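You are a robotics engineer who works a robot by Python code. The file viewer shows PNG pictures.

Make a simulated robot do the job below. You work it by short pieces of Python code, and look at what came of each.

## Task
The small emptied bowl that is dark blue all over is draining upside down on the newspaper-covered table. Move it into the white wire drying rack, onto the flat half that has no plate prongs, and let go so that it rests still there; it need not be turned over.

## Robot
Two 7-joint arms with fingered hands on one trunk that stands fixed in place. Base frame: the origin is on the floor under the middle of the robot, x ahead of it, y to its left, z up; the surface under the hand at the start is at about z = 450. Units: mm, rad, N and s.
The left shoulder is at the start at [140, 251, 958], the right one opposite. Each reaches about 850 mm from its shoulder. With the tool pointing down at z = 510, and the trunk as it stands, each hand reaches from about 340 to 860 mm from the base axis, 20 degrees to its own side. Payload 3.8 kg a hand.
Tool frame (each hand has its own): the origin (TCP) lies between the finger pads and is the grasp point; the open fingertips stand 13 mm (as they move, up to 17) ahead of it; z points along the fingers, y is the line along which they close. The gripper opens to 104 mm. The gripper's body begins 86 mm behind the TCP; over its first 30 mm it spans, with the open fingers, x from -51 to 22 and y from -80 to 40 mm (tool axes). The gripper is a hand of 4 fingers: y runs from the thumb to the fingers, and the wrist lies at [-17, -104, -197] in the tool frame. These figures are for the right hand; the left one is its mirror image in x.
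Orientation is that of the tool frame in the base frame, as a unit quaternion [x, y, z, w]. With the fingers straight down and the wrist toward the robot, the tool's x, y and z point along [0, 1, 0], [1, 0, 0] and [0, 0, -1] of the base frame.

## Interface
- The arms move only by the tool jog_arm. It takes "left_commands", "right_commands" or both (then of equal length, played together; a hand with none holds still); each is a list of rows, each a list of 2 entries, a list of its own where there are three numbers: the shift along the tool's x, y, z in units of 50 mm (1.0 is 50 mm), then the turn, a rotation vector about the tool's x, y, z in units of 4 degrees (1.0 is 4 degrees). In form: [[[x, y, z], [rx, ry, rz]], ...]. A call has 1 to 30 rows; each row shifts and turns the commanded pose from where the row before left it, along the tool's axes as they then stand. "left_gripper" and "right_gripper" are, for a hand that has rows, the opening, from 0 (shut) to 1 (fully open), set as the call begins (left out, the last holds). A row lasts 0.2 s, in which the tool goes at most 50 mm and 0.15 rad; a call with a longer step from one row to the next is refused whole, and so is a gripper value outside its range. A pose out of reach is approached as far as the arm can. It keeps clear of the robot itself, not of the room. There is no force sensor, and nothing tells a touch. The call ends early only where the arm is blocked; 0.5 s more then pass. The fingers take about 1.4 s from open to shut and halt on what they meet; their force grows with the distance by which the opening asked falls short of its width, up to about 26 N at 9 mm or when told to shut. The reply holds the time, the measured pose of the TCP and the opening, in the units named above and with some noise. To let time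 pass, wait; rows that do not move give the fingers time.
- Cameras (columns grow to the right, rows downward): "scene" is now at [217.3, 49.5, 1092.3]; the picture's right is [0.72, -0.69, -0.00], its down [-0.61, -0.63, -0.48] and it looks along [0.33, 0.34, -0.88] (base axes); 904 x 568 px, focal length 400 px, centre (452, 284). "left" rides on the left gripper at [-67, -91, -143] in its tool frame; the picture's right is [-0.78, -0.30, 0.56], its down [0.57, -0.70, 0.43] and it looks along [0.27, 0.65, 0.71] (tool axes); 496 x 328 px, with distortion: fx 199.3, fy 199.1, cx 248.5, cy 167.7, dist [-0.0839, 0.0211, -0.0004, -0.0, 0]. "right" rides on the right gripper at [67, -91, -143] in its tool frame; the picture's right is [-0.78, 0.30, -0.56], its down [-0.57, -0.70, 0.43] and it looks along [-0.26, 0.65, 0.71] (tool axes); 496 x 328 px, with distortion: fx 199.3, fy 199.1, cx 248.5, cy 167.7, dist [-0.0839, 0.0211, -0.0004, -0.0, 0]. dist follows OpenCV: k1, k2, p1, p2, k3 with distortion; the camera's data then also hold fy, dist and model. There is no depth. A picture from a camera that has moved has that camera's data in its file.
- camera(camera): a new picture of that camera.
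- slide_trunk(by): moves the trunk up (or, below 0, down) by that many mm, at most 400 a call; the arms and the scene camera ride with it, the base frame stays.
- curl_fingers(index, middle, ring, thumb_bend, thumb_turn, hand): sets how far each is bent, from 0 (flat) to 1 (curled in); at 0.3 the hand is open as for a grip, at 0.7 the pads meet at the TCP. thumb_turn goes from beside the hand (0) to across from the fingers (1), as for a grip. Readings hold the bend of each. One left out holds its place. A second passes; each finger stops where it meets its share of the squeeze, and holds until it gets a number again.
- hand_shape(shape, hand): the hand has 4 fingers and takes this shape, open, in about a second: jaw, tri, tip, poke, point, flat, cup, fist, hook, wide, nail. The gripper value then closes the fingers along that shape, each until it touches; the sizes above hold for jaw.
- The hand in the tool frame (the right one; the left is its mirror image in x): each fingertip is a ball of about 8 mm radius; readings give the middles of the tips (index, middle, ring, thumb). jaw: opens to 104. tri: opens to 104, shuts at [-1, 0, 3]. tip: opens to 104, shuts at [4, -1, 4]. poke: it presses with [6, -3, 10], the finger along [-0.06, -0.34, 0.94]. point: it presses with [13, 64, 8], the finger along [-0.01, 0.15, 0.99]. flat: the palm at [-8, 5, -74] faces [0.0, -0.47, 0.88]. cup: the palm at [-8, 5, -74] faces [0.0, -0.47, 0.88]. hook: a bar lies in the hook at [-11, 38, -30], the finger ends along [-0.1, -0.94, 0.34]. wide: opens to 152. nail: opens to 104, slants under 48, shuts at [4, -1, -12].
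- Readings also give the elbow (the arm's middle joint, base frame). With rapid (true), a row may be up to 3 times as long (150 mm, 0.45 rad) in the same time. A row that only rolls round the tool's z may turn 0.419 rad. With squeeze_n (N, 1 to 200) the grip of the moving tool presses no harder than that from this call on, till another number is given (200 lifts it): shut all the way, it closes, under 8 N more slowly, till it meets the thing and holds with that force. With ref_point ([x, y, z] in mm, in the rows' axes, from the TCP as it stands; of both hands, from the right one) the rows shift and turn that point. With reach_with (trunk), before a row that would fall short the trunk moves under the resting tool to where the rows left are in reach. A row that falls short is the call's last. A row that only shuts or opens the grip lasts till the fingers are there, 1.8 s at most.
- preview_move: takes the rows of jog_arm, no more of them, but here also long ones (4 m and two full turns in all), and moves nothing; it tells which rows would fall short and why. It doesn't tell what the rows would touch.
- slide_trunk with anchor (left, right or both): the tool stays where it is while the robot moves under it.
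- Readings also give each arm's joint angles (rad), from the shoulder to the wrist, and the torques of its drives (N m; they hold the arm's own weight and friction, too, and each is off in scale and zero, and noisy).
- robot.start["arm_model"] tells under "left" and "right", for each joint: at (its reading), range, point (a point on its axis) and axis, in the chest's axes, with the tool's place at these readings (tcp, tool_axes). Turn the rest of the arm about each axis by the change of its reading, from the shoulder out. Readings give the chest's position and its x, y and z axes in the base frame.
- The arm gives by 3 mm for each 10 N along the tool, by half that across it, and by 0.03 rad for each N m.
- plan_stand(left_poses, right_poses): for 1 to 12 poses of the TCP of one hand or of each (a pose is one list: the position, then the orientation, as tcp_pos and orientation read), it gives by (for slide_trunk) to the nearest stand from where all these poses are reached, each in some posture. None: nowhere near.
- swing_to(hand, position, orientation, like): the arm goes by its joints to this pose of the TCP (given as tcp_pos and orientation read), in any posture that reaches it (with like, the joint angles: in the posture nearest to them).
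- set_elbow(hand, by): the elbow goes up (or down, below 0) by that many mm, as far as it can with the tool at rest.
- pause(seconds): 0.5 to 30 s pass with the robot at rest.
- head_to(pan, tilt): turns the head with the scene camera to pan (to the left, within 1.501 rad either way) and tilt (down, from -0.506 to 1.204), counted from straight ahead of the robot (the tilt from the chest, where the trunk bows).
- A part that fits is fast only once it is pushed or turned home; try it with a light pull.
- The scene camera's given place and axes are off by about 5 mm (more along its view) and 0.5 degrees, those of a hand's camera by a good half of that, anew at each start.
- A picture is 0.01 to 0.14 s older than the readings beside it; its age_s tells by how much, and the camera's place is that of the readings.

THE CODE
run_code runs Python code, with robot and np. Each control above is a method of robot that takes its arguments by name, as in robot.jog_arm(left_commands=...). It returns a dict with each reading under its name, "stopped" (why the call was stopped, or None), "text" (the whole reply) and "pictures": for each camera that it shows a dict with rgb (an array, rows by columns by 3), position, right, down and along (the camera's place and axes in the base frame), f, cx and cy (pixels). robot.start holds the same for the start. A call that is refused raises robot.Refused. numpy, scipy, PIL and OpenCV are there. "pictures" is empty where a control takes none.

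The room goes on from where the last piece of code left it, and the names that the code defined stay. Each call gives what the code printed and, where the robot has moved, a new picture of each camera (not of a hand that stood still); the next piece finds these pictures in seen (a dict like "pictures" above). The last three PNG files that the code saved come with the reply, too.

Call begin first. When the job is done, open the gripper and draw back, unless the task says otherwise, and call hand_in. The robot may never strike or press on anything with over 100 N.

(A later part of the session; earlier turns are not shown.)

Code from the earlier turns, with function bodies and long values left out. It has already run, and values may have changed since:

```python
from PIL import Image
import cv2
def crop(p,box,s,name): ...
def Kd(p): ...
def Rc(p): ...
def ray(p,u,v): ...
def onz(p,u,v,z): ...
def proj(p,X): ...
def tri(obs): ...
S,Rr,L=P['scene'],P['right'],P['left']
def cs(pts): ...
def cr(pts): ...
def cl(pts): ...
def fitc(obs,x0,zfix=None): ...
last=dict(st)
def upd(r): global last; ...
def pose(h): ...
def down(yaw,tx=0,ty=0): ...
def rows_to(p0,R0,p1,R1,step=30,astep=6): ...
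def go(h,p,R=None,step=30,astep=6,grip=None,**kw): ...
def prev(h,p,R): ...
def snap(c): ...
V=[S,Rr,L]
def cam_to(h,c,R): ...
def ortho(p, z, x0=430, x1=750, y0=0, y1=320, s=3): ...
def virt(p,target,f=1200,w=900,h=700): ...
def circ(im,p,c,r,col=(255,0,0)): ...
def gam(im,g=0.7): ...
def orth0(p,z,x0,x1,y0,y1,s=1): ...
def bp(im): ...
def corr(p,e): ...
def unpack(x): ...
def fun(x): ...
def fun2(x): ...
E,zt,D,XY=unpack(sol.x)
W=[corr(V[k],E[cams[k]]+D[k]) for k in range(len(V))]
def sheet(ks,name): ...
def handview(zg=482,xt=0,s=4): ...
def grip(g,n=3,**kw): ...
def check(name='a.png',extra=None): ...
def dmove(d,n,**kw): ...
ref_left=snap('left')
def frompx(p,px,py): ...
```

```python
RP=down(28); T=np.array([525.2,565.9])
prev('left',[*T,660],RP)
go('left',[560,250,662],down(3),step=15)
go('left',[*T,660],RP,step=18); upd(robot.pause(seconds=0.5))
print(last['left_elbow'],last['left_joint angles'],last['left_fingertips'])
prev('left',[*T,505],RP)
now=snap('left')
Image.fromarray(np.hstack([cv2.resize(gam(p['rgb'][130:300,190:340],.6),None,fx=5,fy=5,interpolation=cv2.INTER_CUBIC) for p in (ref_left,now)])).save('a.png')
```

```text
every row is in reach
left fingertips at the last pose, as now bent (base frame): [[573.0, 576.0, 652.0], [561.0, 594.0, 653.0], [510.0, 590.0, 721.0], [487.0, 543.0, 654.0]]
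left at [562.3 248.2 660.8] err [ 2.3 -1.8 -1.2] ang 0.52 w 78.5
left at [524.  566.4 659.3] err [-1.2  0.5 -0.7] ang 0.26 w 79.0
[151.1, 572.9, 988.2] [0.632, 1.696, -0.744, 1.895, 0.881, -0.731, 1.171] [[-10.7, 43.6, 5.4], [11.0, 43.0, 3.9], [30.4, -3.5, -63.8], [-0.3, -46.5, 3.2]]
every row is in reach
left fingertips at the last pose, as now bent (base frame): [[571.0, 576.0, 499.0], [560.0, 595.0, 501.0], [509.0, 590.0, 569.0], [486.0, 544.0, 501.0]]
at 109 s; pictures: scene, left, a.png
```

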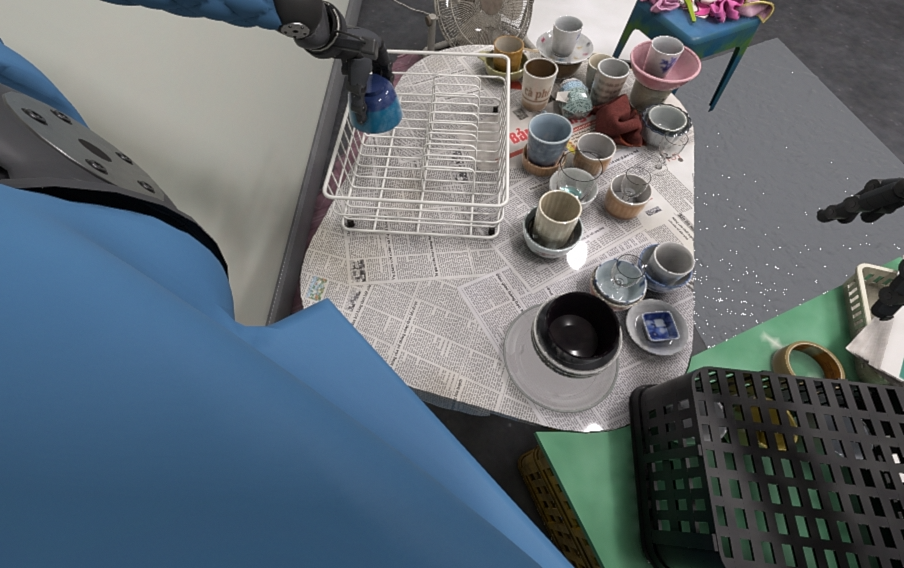

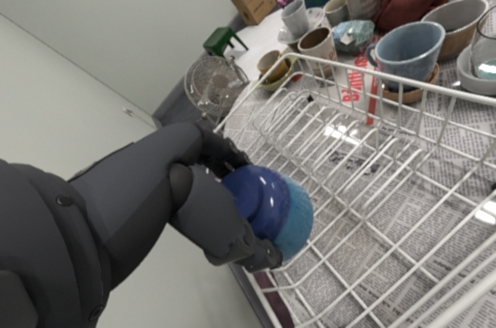

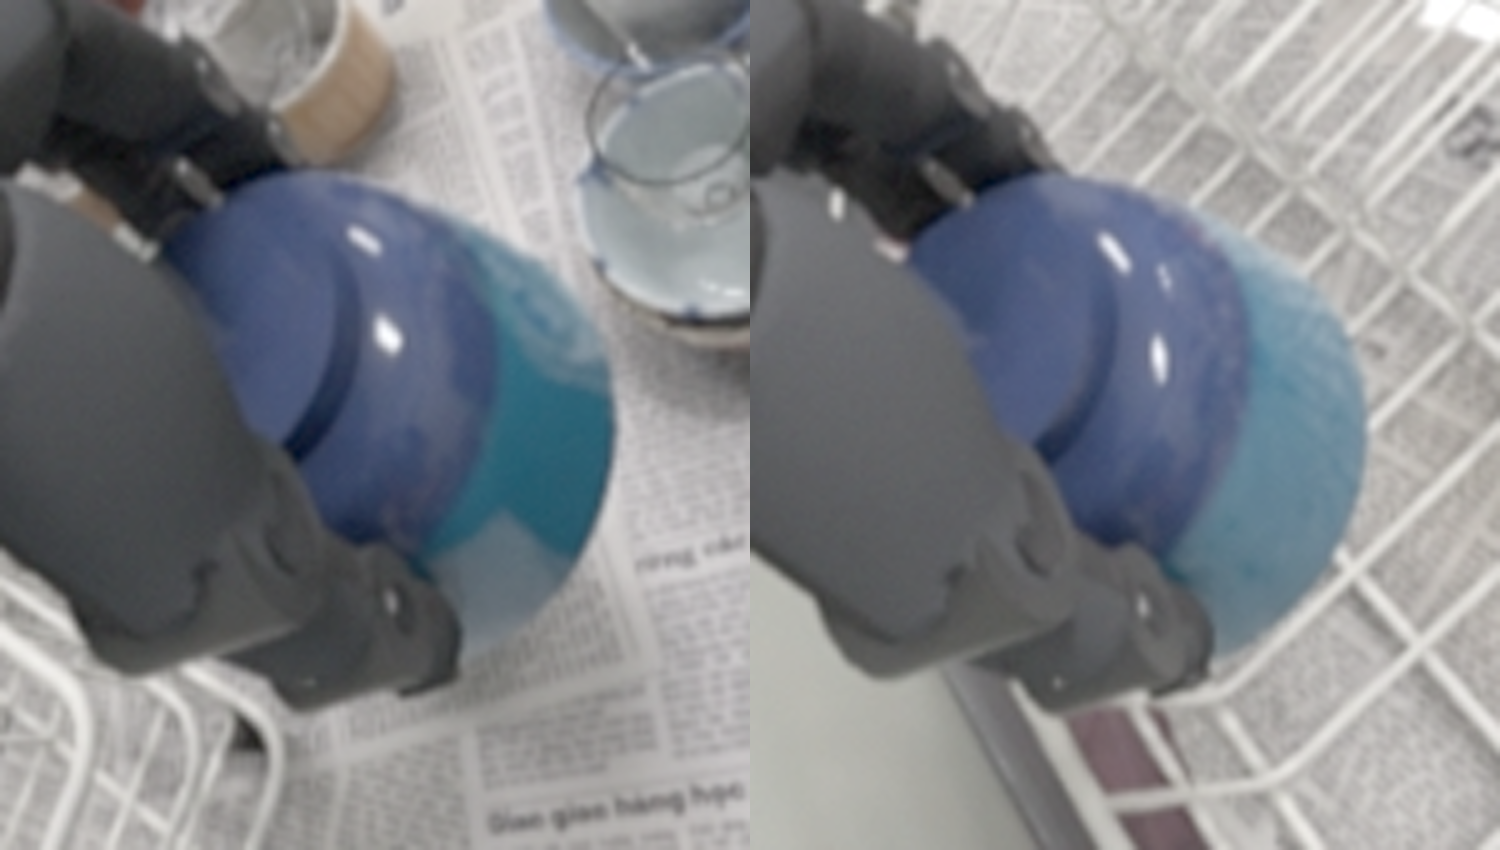

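```python
go('left',[*T,570],RP,step=12)
go('left',[*T,526],RP,step=7); upd(robot.pause(seconds=0.5))
print(last['left_elbow'],last['left_joint torques'],last['left_fingertips'])
def rackcheck(c=None,name='a.png'):
    out=[]; p0,R0=pose('left')
    if c is None: c=p0+[0,0,-38]
    for cam,k in [('left','l'),('scene','s')]:
        p=corr(snap(cam),E[k]); tg=np.array([*T,490.])
        q=virt(p,tg,f=3.5*np.linalg.norm(p['position']-tg),w=800,h=700); im=gam(q['rgb'],.8)
        circ(im,q,c,44); circ(im,q,c+np.array([0,0,61]),24,(0,255,0))
        for X in [(494.5,553.8,471),(518.5,573.3,472),(540.5,593.7,472),(562.5,612.8,472)]:
            u,v=proj(q,X)[0]; cv2.drawMarker(im,(int(u),int(v)),(255,255,0),0,10,1)
        out.append(im)
    Image.fromarray(np.hstack(out)).save(name)
rackcheck()
```

```text
left at [526.3 564.9 567.9] err [ 1.1 -1.  -2.1] ang 0.25 w 78.1
left at [525.1 566.6 526.5] err [-0.1  0.7  0.5] ang 0.36 w 78.3
[176.8, 564.2, 894.1] [7.81, 11.88, 6.98, 0.53, -0.52, 0.29, -0.08] [[-10.7, 43.6, 5.4], [11.0, 43.0, 3.9], [30.4, -3.5, -63.8], [-0.3, -46.5, 3.2]]
at 114 s; pictures: scene, left, a.png
```

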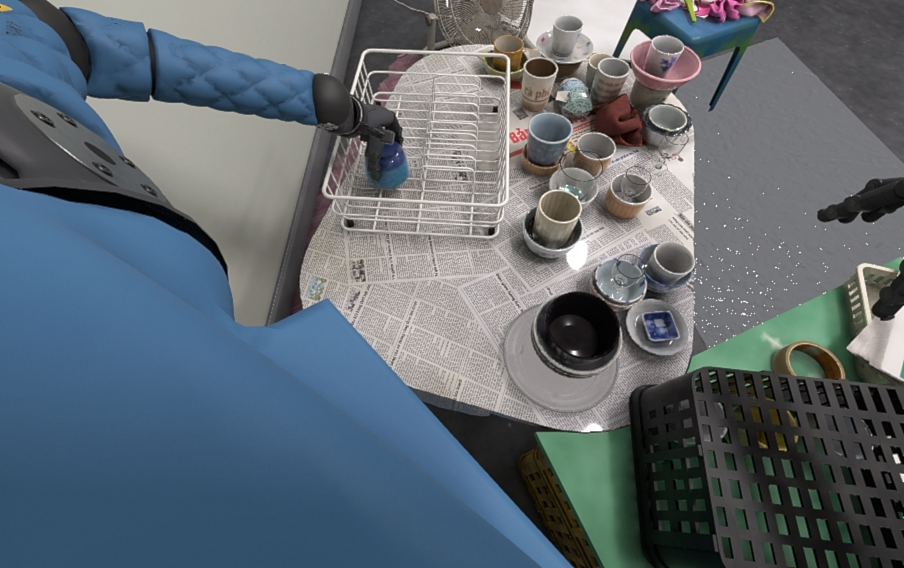

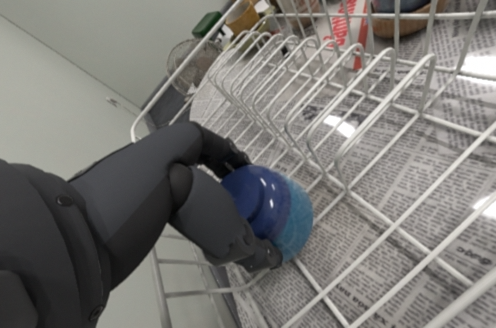

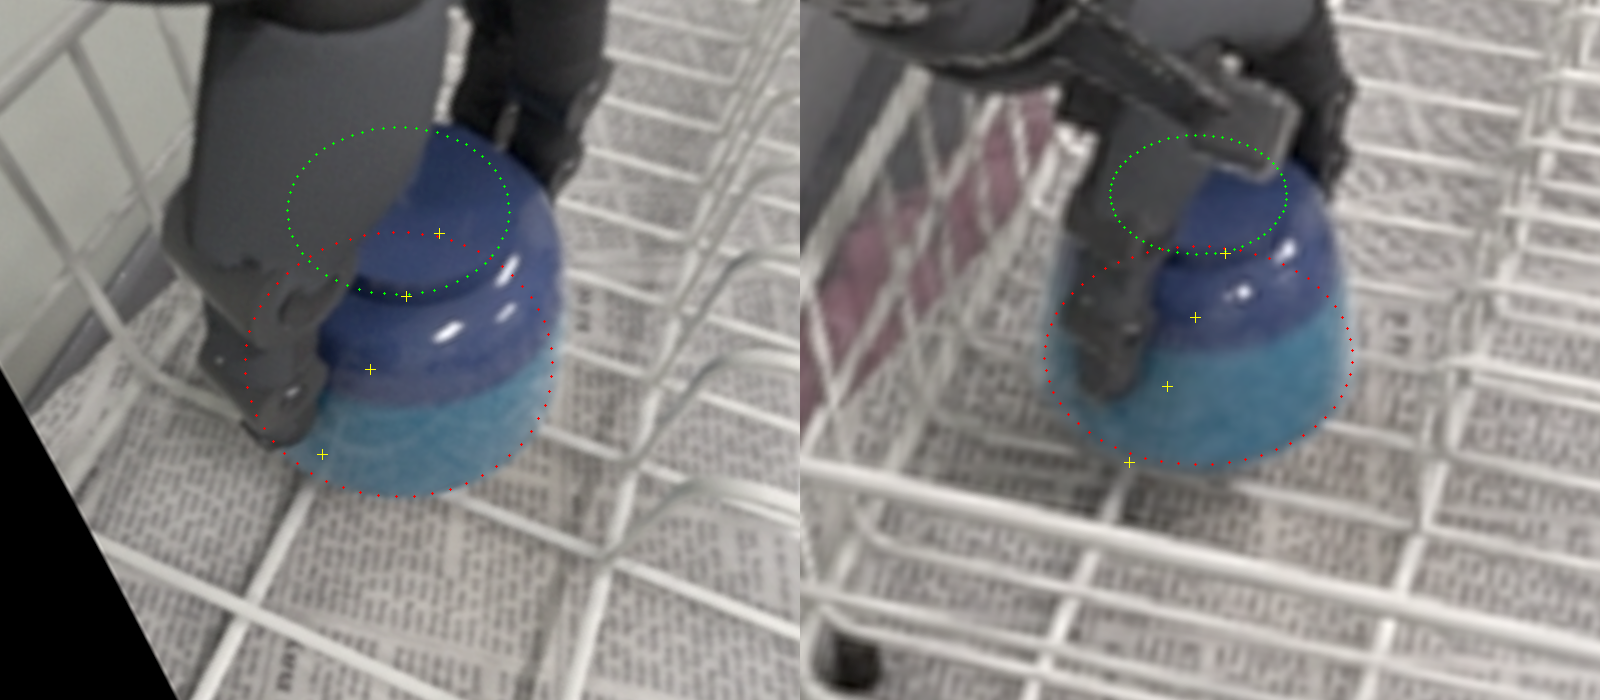

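```python
def tq(n=3):
    a=[upd(robot.pause(seconds=0.5))['left_joint torques'] for _ in range(n)]; return np.mean(a,0).round(2)
def bowlpx():
    im=snap('left')['rgb'].astype(float)[160:275,215:325]; m=(im[...,2]-im[...,0]>22); v,u=np.nonzero(m); return round(u.mean(),2),round(v.mean(),2),len(u)
dmove([0,0,-7],3); t0=tq(2); print(t0,bowlpx())
for i in range(4):
    dmove([0,0,-2],1); t=tq(2); print('  ',last['left_tcp_pos'],(t-t0).round(2),bowlpx(),last['left_fingertips'][3])
    if (t-t0)[1]<-1.2 and (t-t0)[0]<-0.6: break
rackcheck()
```

```text
[525.6 565.7 518.4] 78.3
[ 8.24 12.16  6.8   0.67 -0.46  0.32 -0.06] (np.float64(56.19), np.float64(46.29), 4955)
[525.7 567.8 518.8] 77.8
   [525.6, 567.8, 518.8] [-0.22  0.45 -0.34  0.21  0.    0.   -0.01] (np.float64(56.52), np.float64(45.77), 4842) [-0.4, -45.8, 3.5]
[525.1 566.4 517. ] 77.3
   [525.1, 566.5, 517.1] [-0.08  0.34 -0.3   0.13  0.01  0.02  0.02] (np.float64(56.24), np.float64(46.13), 4850) [-0.4, -45.8, 3.5]
[525.1 566.9 513.7] 77.5
   [525.0, 567.0, 513.8] [ 0.01  0.56 -0.38  0.17  0.01  0.01  0.  ] (np.float64(56.06), np.float64(46.02), 4777) [-0.4, -45.8, 3.5]
[524.8 566.5 513.6] 77.5
   [524.7, 566.5, 513.7] [-0.14  0.48 -0.24 -0.04 -0.02 -0.02  0.  ] (np.float64(56.15), np.float64(45.49), 4630) [-0.4, -45.8, 3.5]
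at 123 s; pictures: scene, left, a.png
```

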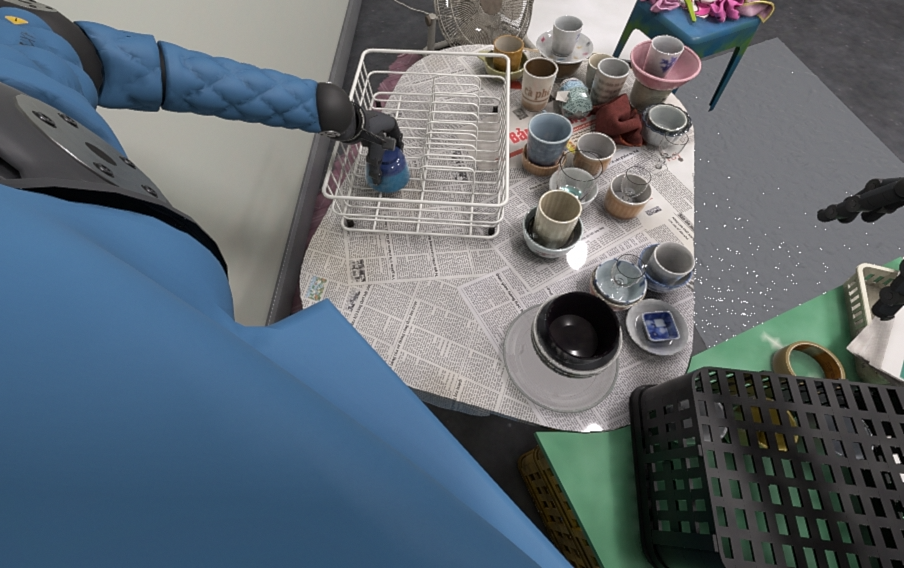

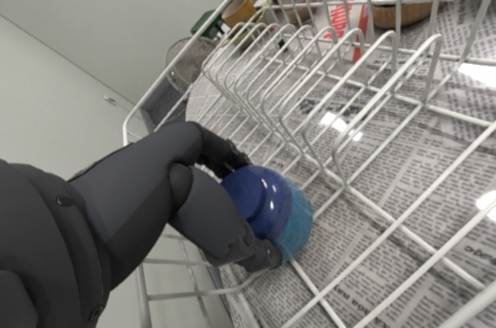

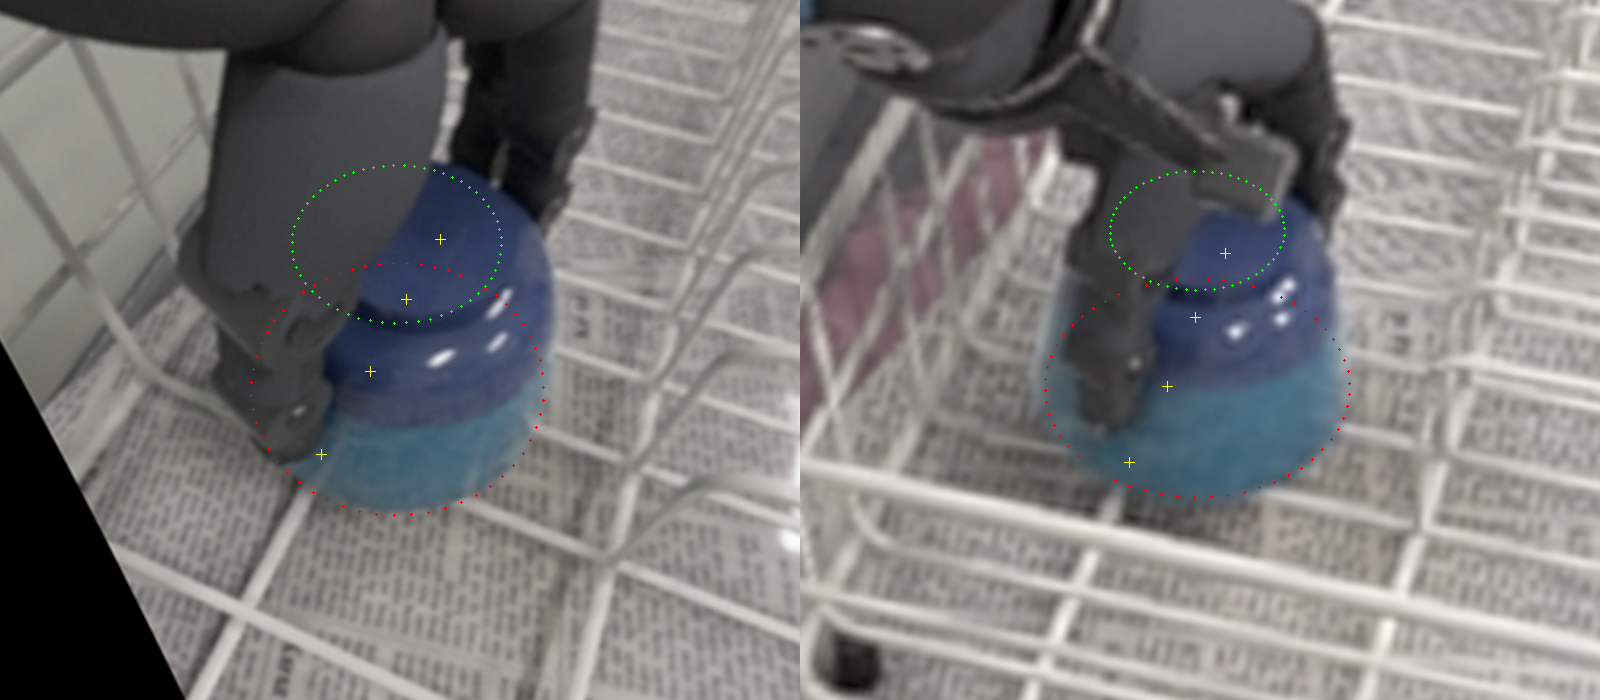

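```python
t0=tq(2); print(t0)
for i in range(3):
    dmove([0,0,-2],1); t=tq(2); d=t-t0; print('  ',last['left_tcp_pos'],d.round(2),bowlpx(),last['left_fingertips'])
    if d[0]+d[1]+d[2]<-1.8: break
rackcheck()
```

```text
[ 8.12 12.23  6.46  0.64 -0.45  0.35 -0.05]
[526.8 567.7 509.8] 77.4
   [526.8, 567.5, 509.7] [-0.43  0.08 -0.28  0.48  0.03 -0.01  0.  ] (np.float64(56.74), np.float64(45.53), 4804) [[-10.7, 43.6, 5.4], [11.0, 43.0, 3.9], [30.4, -3.5, -63.8], [-0.4, -45.8, 3.5]]
[525.9 566.7 510.3] 77.9
   [525.9, 566.6, 510.1] [-1.04 -0.55 -0.75  0.54  0.13  0.    0.01] (np.float64(57.16), np.float64(45.41), 4836) [[-10.7, 43.6, 5.4], [11.0, 43.0, 3.9], [30.4, -3.5, -63.8], [-0.4, -45.8, 3.5]]
at 128 s; pictures: scene, left, a.png
```

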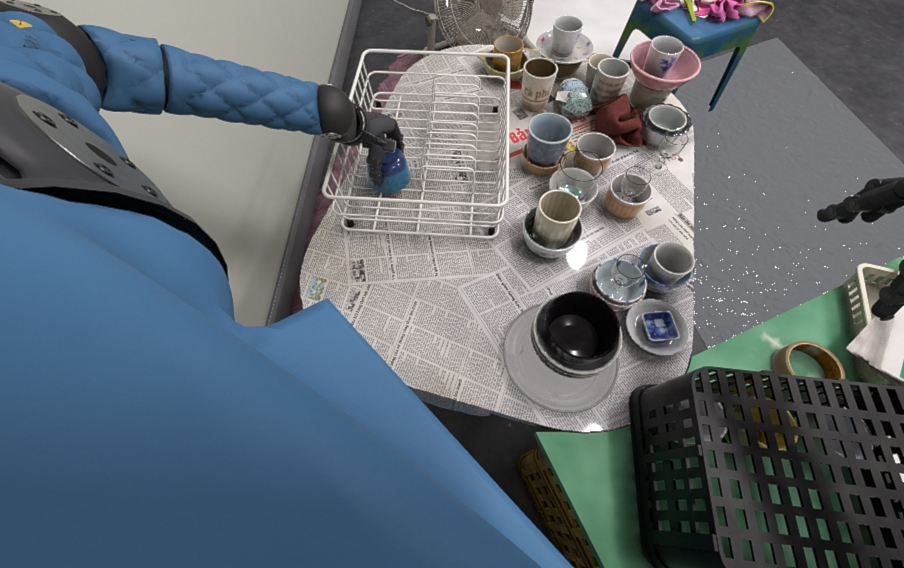

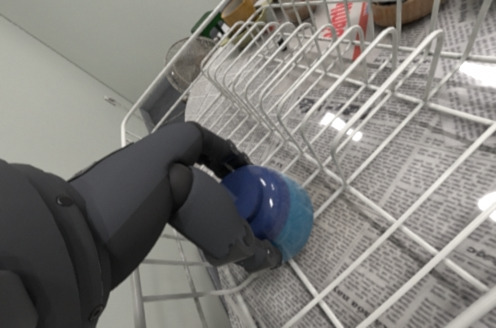

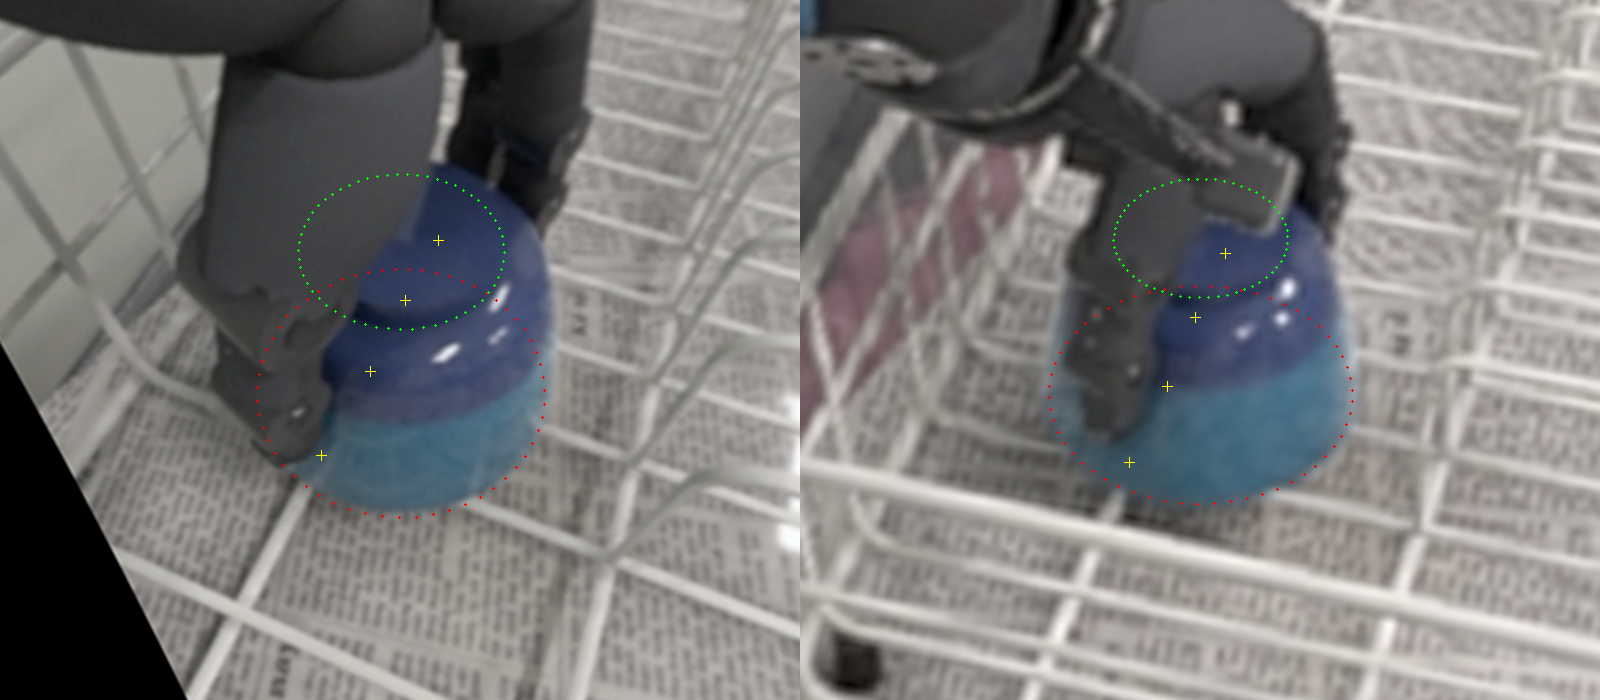

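```python
grip(0.80,n=4); print(last['left_grip_width'])
grip(0.88,n=3); print(last['left_grip_width'])
grip(1.0,n=4); upd(robot.pause(seconds=1)); print(last['left_grip_width'],last['left_fingertips'],last['left_tcp_pos'])
rackcheck(c=np.array([526,566,474.]))
```

```text
82.1
91.4
95.5 [[-11.0, 56.9, 2.3], [10.5, 59.1, 4.0], [29.9, -6.9, -53.9], [0.5, -60.0, 0.3]] [526.4, 567.4, 508.6]
at 137 s; pictures: scene, left, a.png
```

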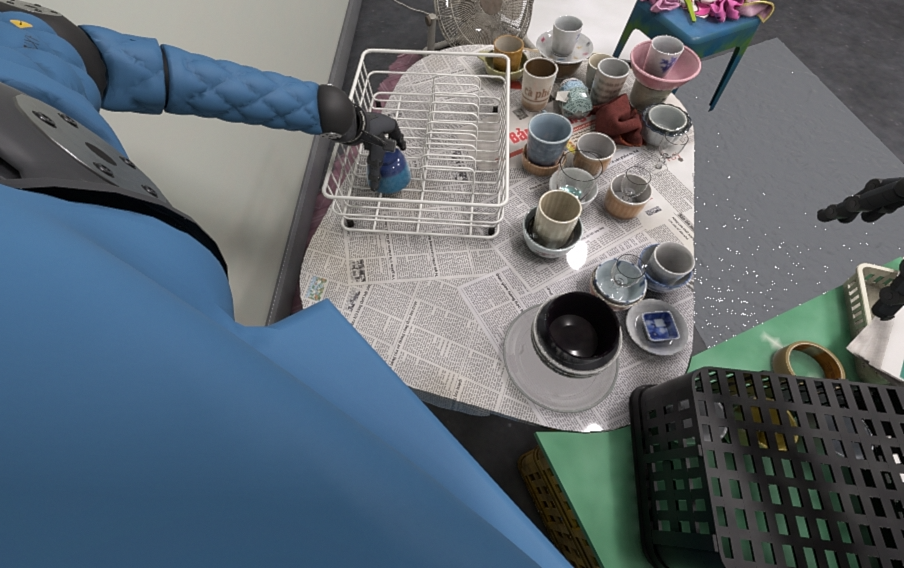

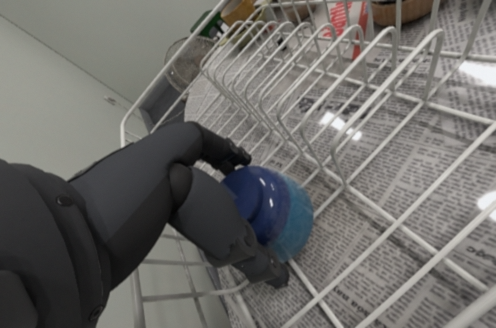

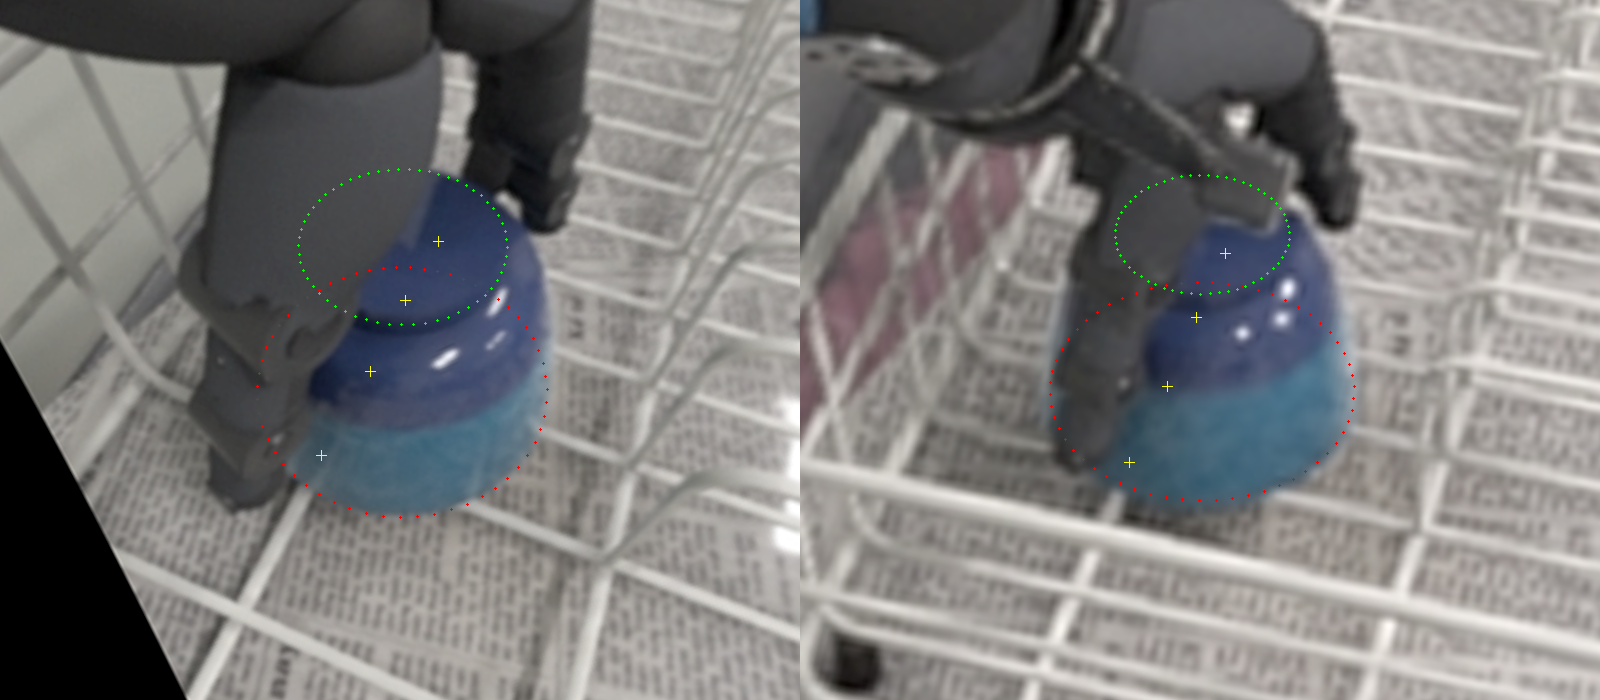

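```python
dmove([0,0,50],8); dmove([0,0,150],8)
rackcheck(c=np.array([526,566,474.]))
prev('left',[440,520,790],down(10))
go('left',[440,520,790],down(10)); upd(robot.pause(seconds=1)); a=snap('scene'); upd(robot.pause(seconds=5)); b=snap('scene')
box=(355,130,430,210); d=np.abs(a['rgb'].astype(float)-b['rgb'])[130:210,355:430]; print('change over 5 s',d.mean(),np.percentile(d,99))
Image.fromarray(np.hstack([virt(corr(p,E['s']),[640,300,480],f=850,w=900,h=760)['rgb'] for p in (S,b)])).save('b.png')
```

```text
[525.9 566.3 559. ] 95.5
[525.2 566.4 707. ] 95.5
every row is in reach
left fingertips at the last pose, as now bent (base frame): [[498.0, 518.0, 788.0], [496.0, 541.0, 787.0], [428.0, 548.0, 845.0], [381.0, 509.0, 790.0]]
left at [441.1 520.8 790. ] err [1.1 0.8 0. ] ang 0.52 w 95.5
change over 5 s 0.9138888888888889 3.0
at 153 s; pictures: scene, left, a.png, b.png
```

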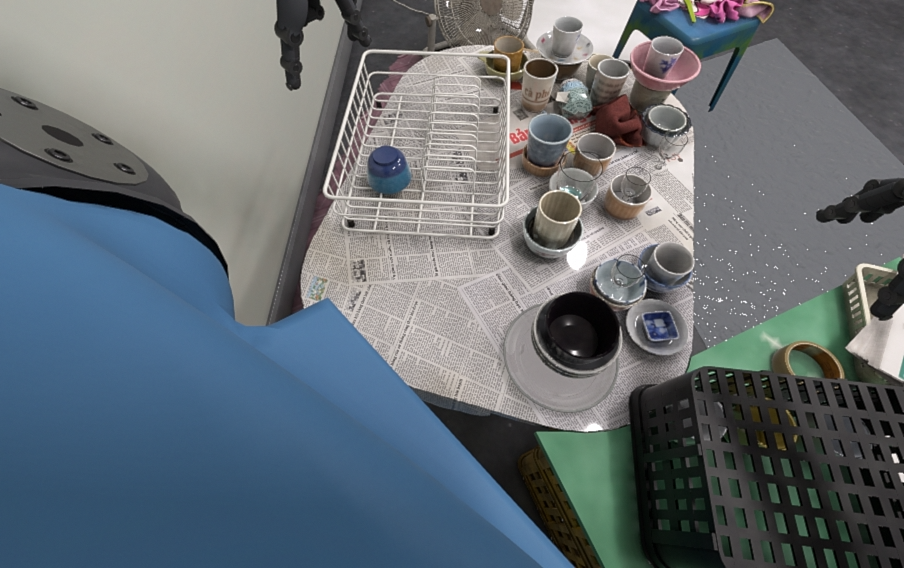

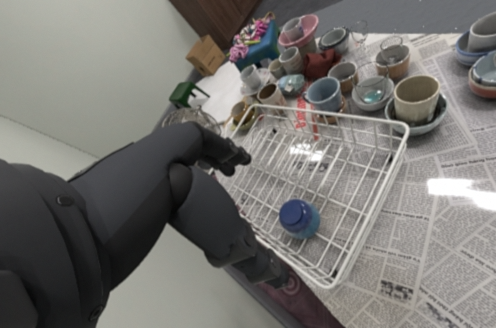

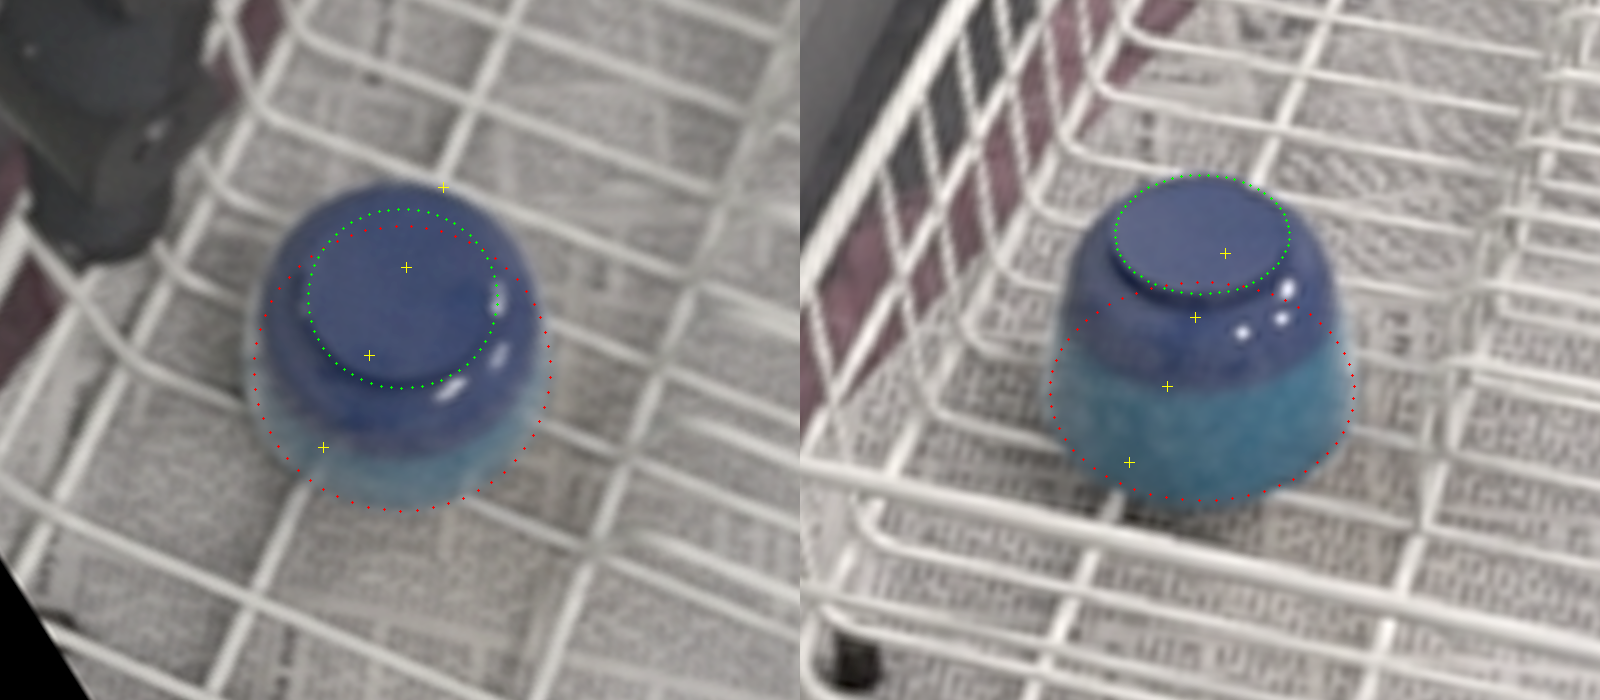

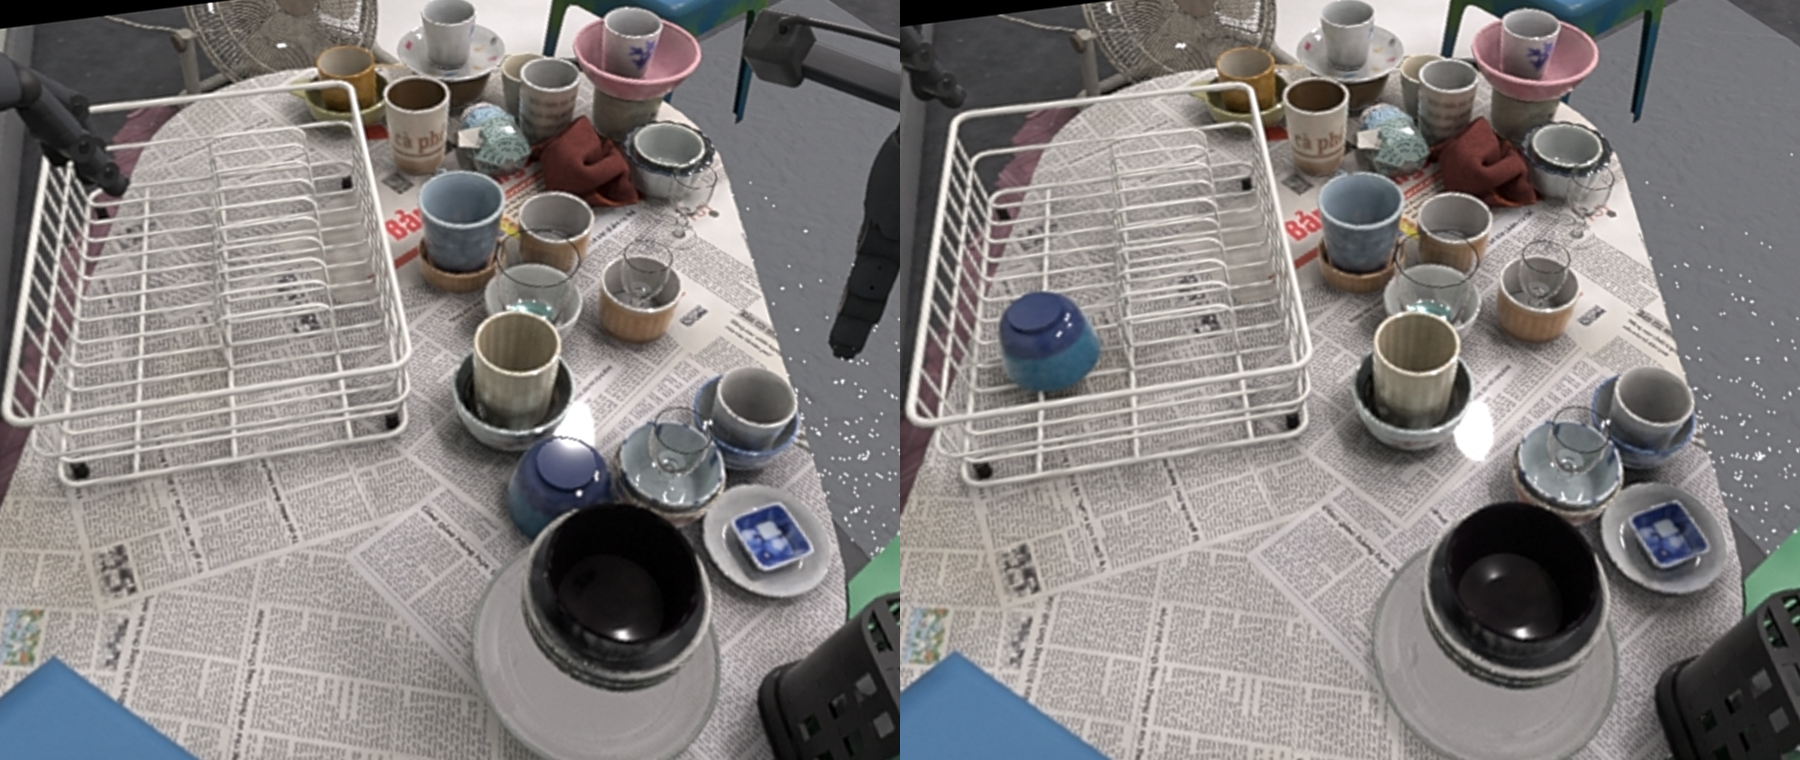

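Request:
hand_in()

```text
Handed in.
```

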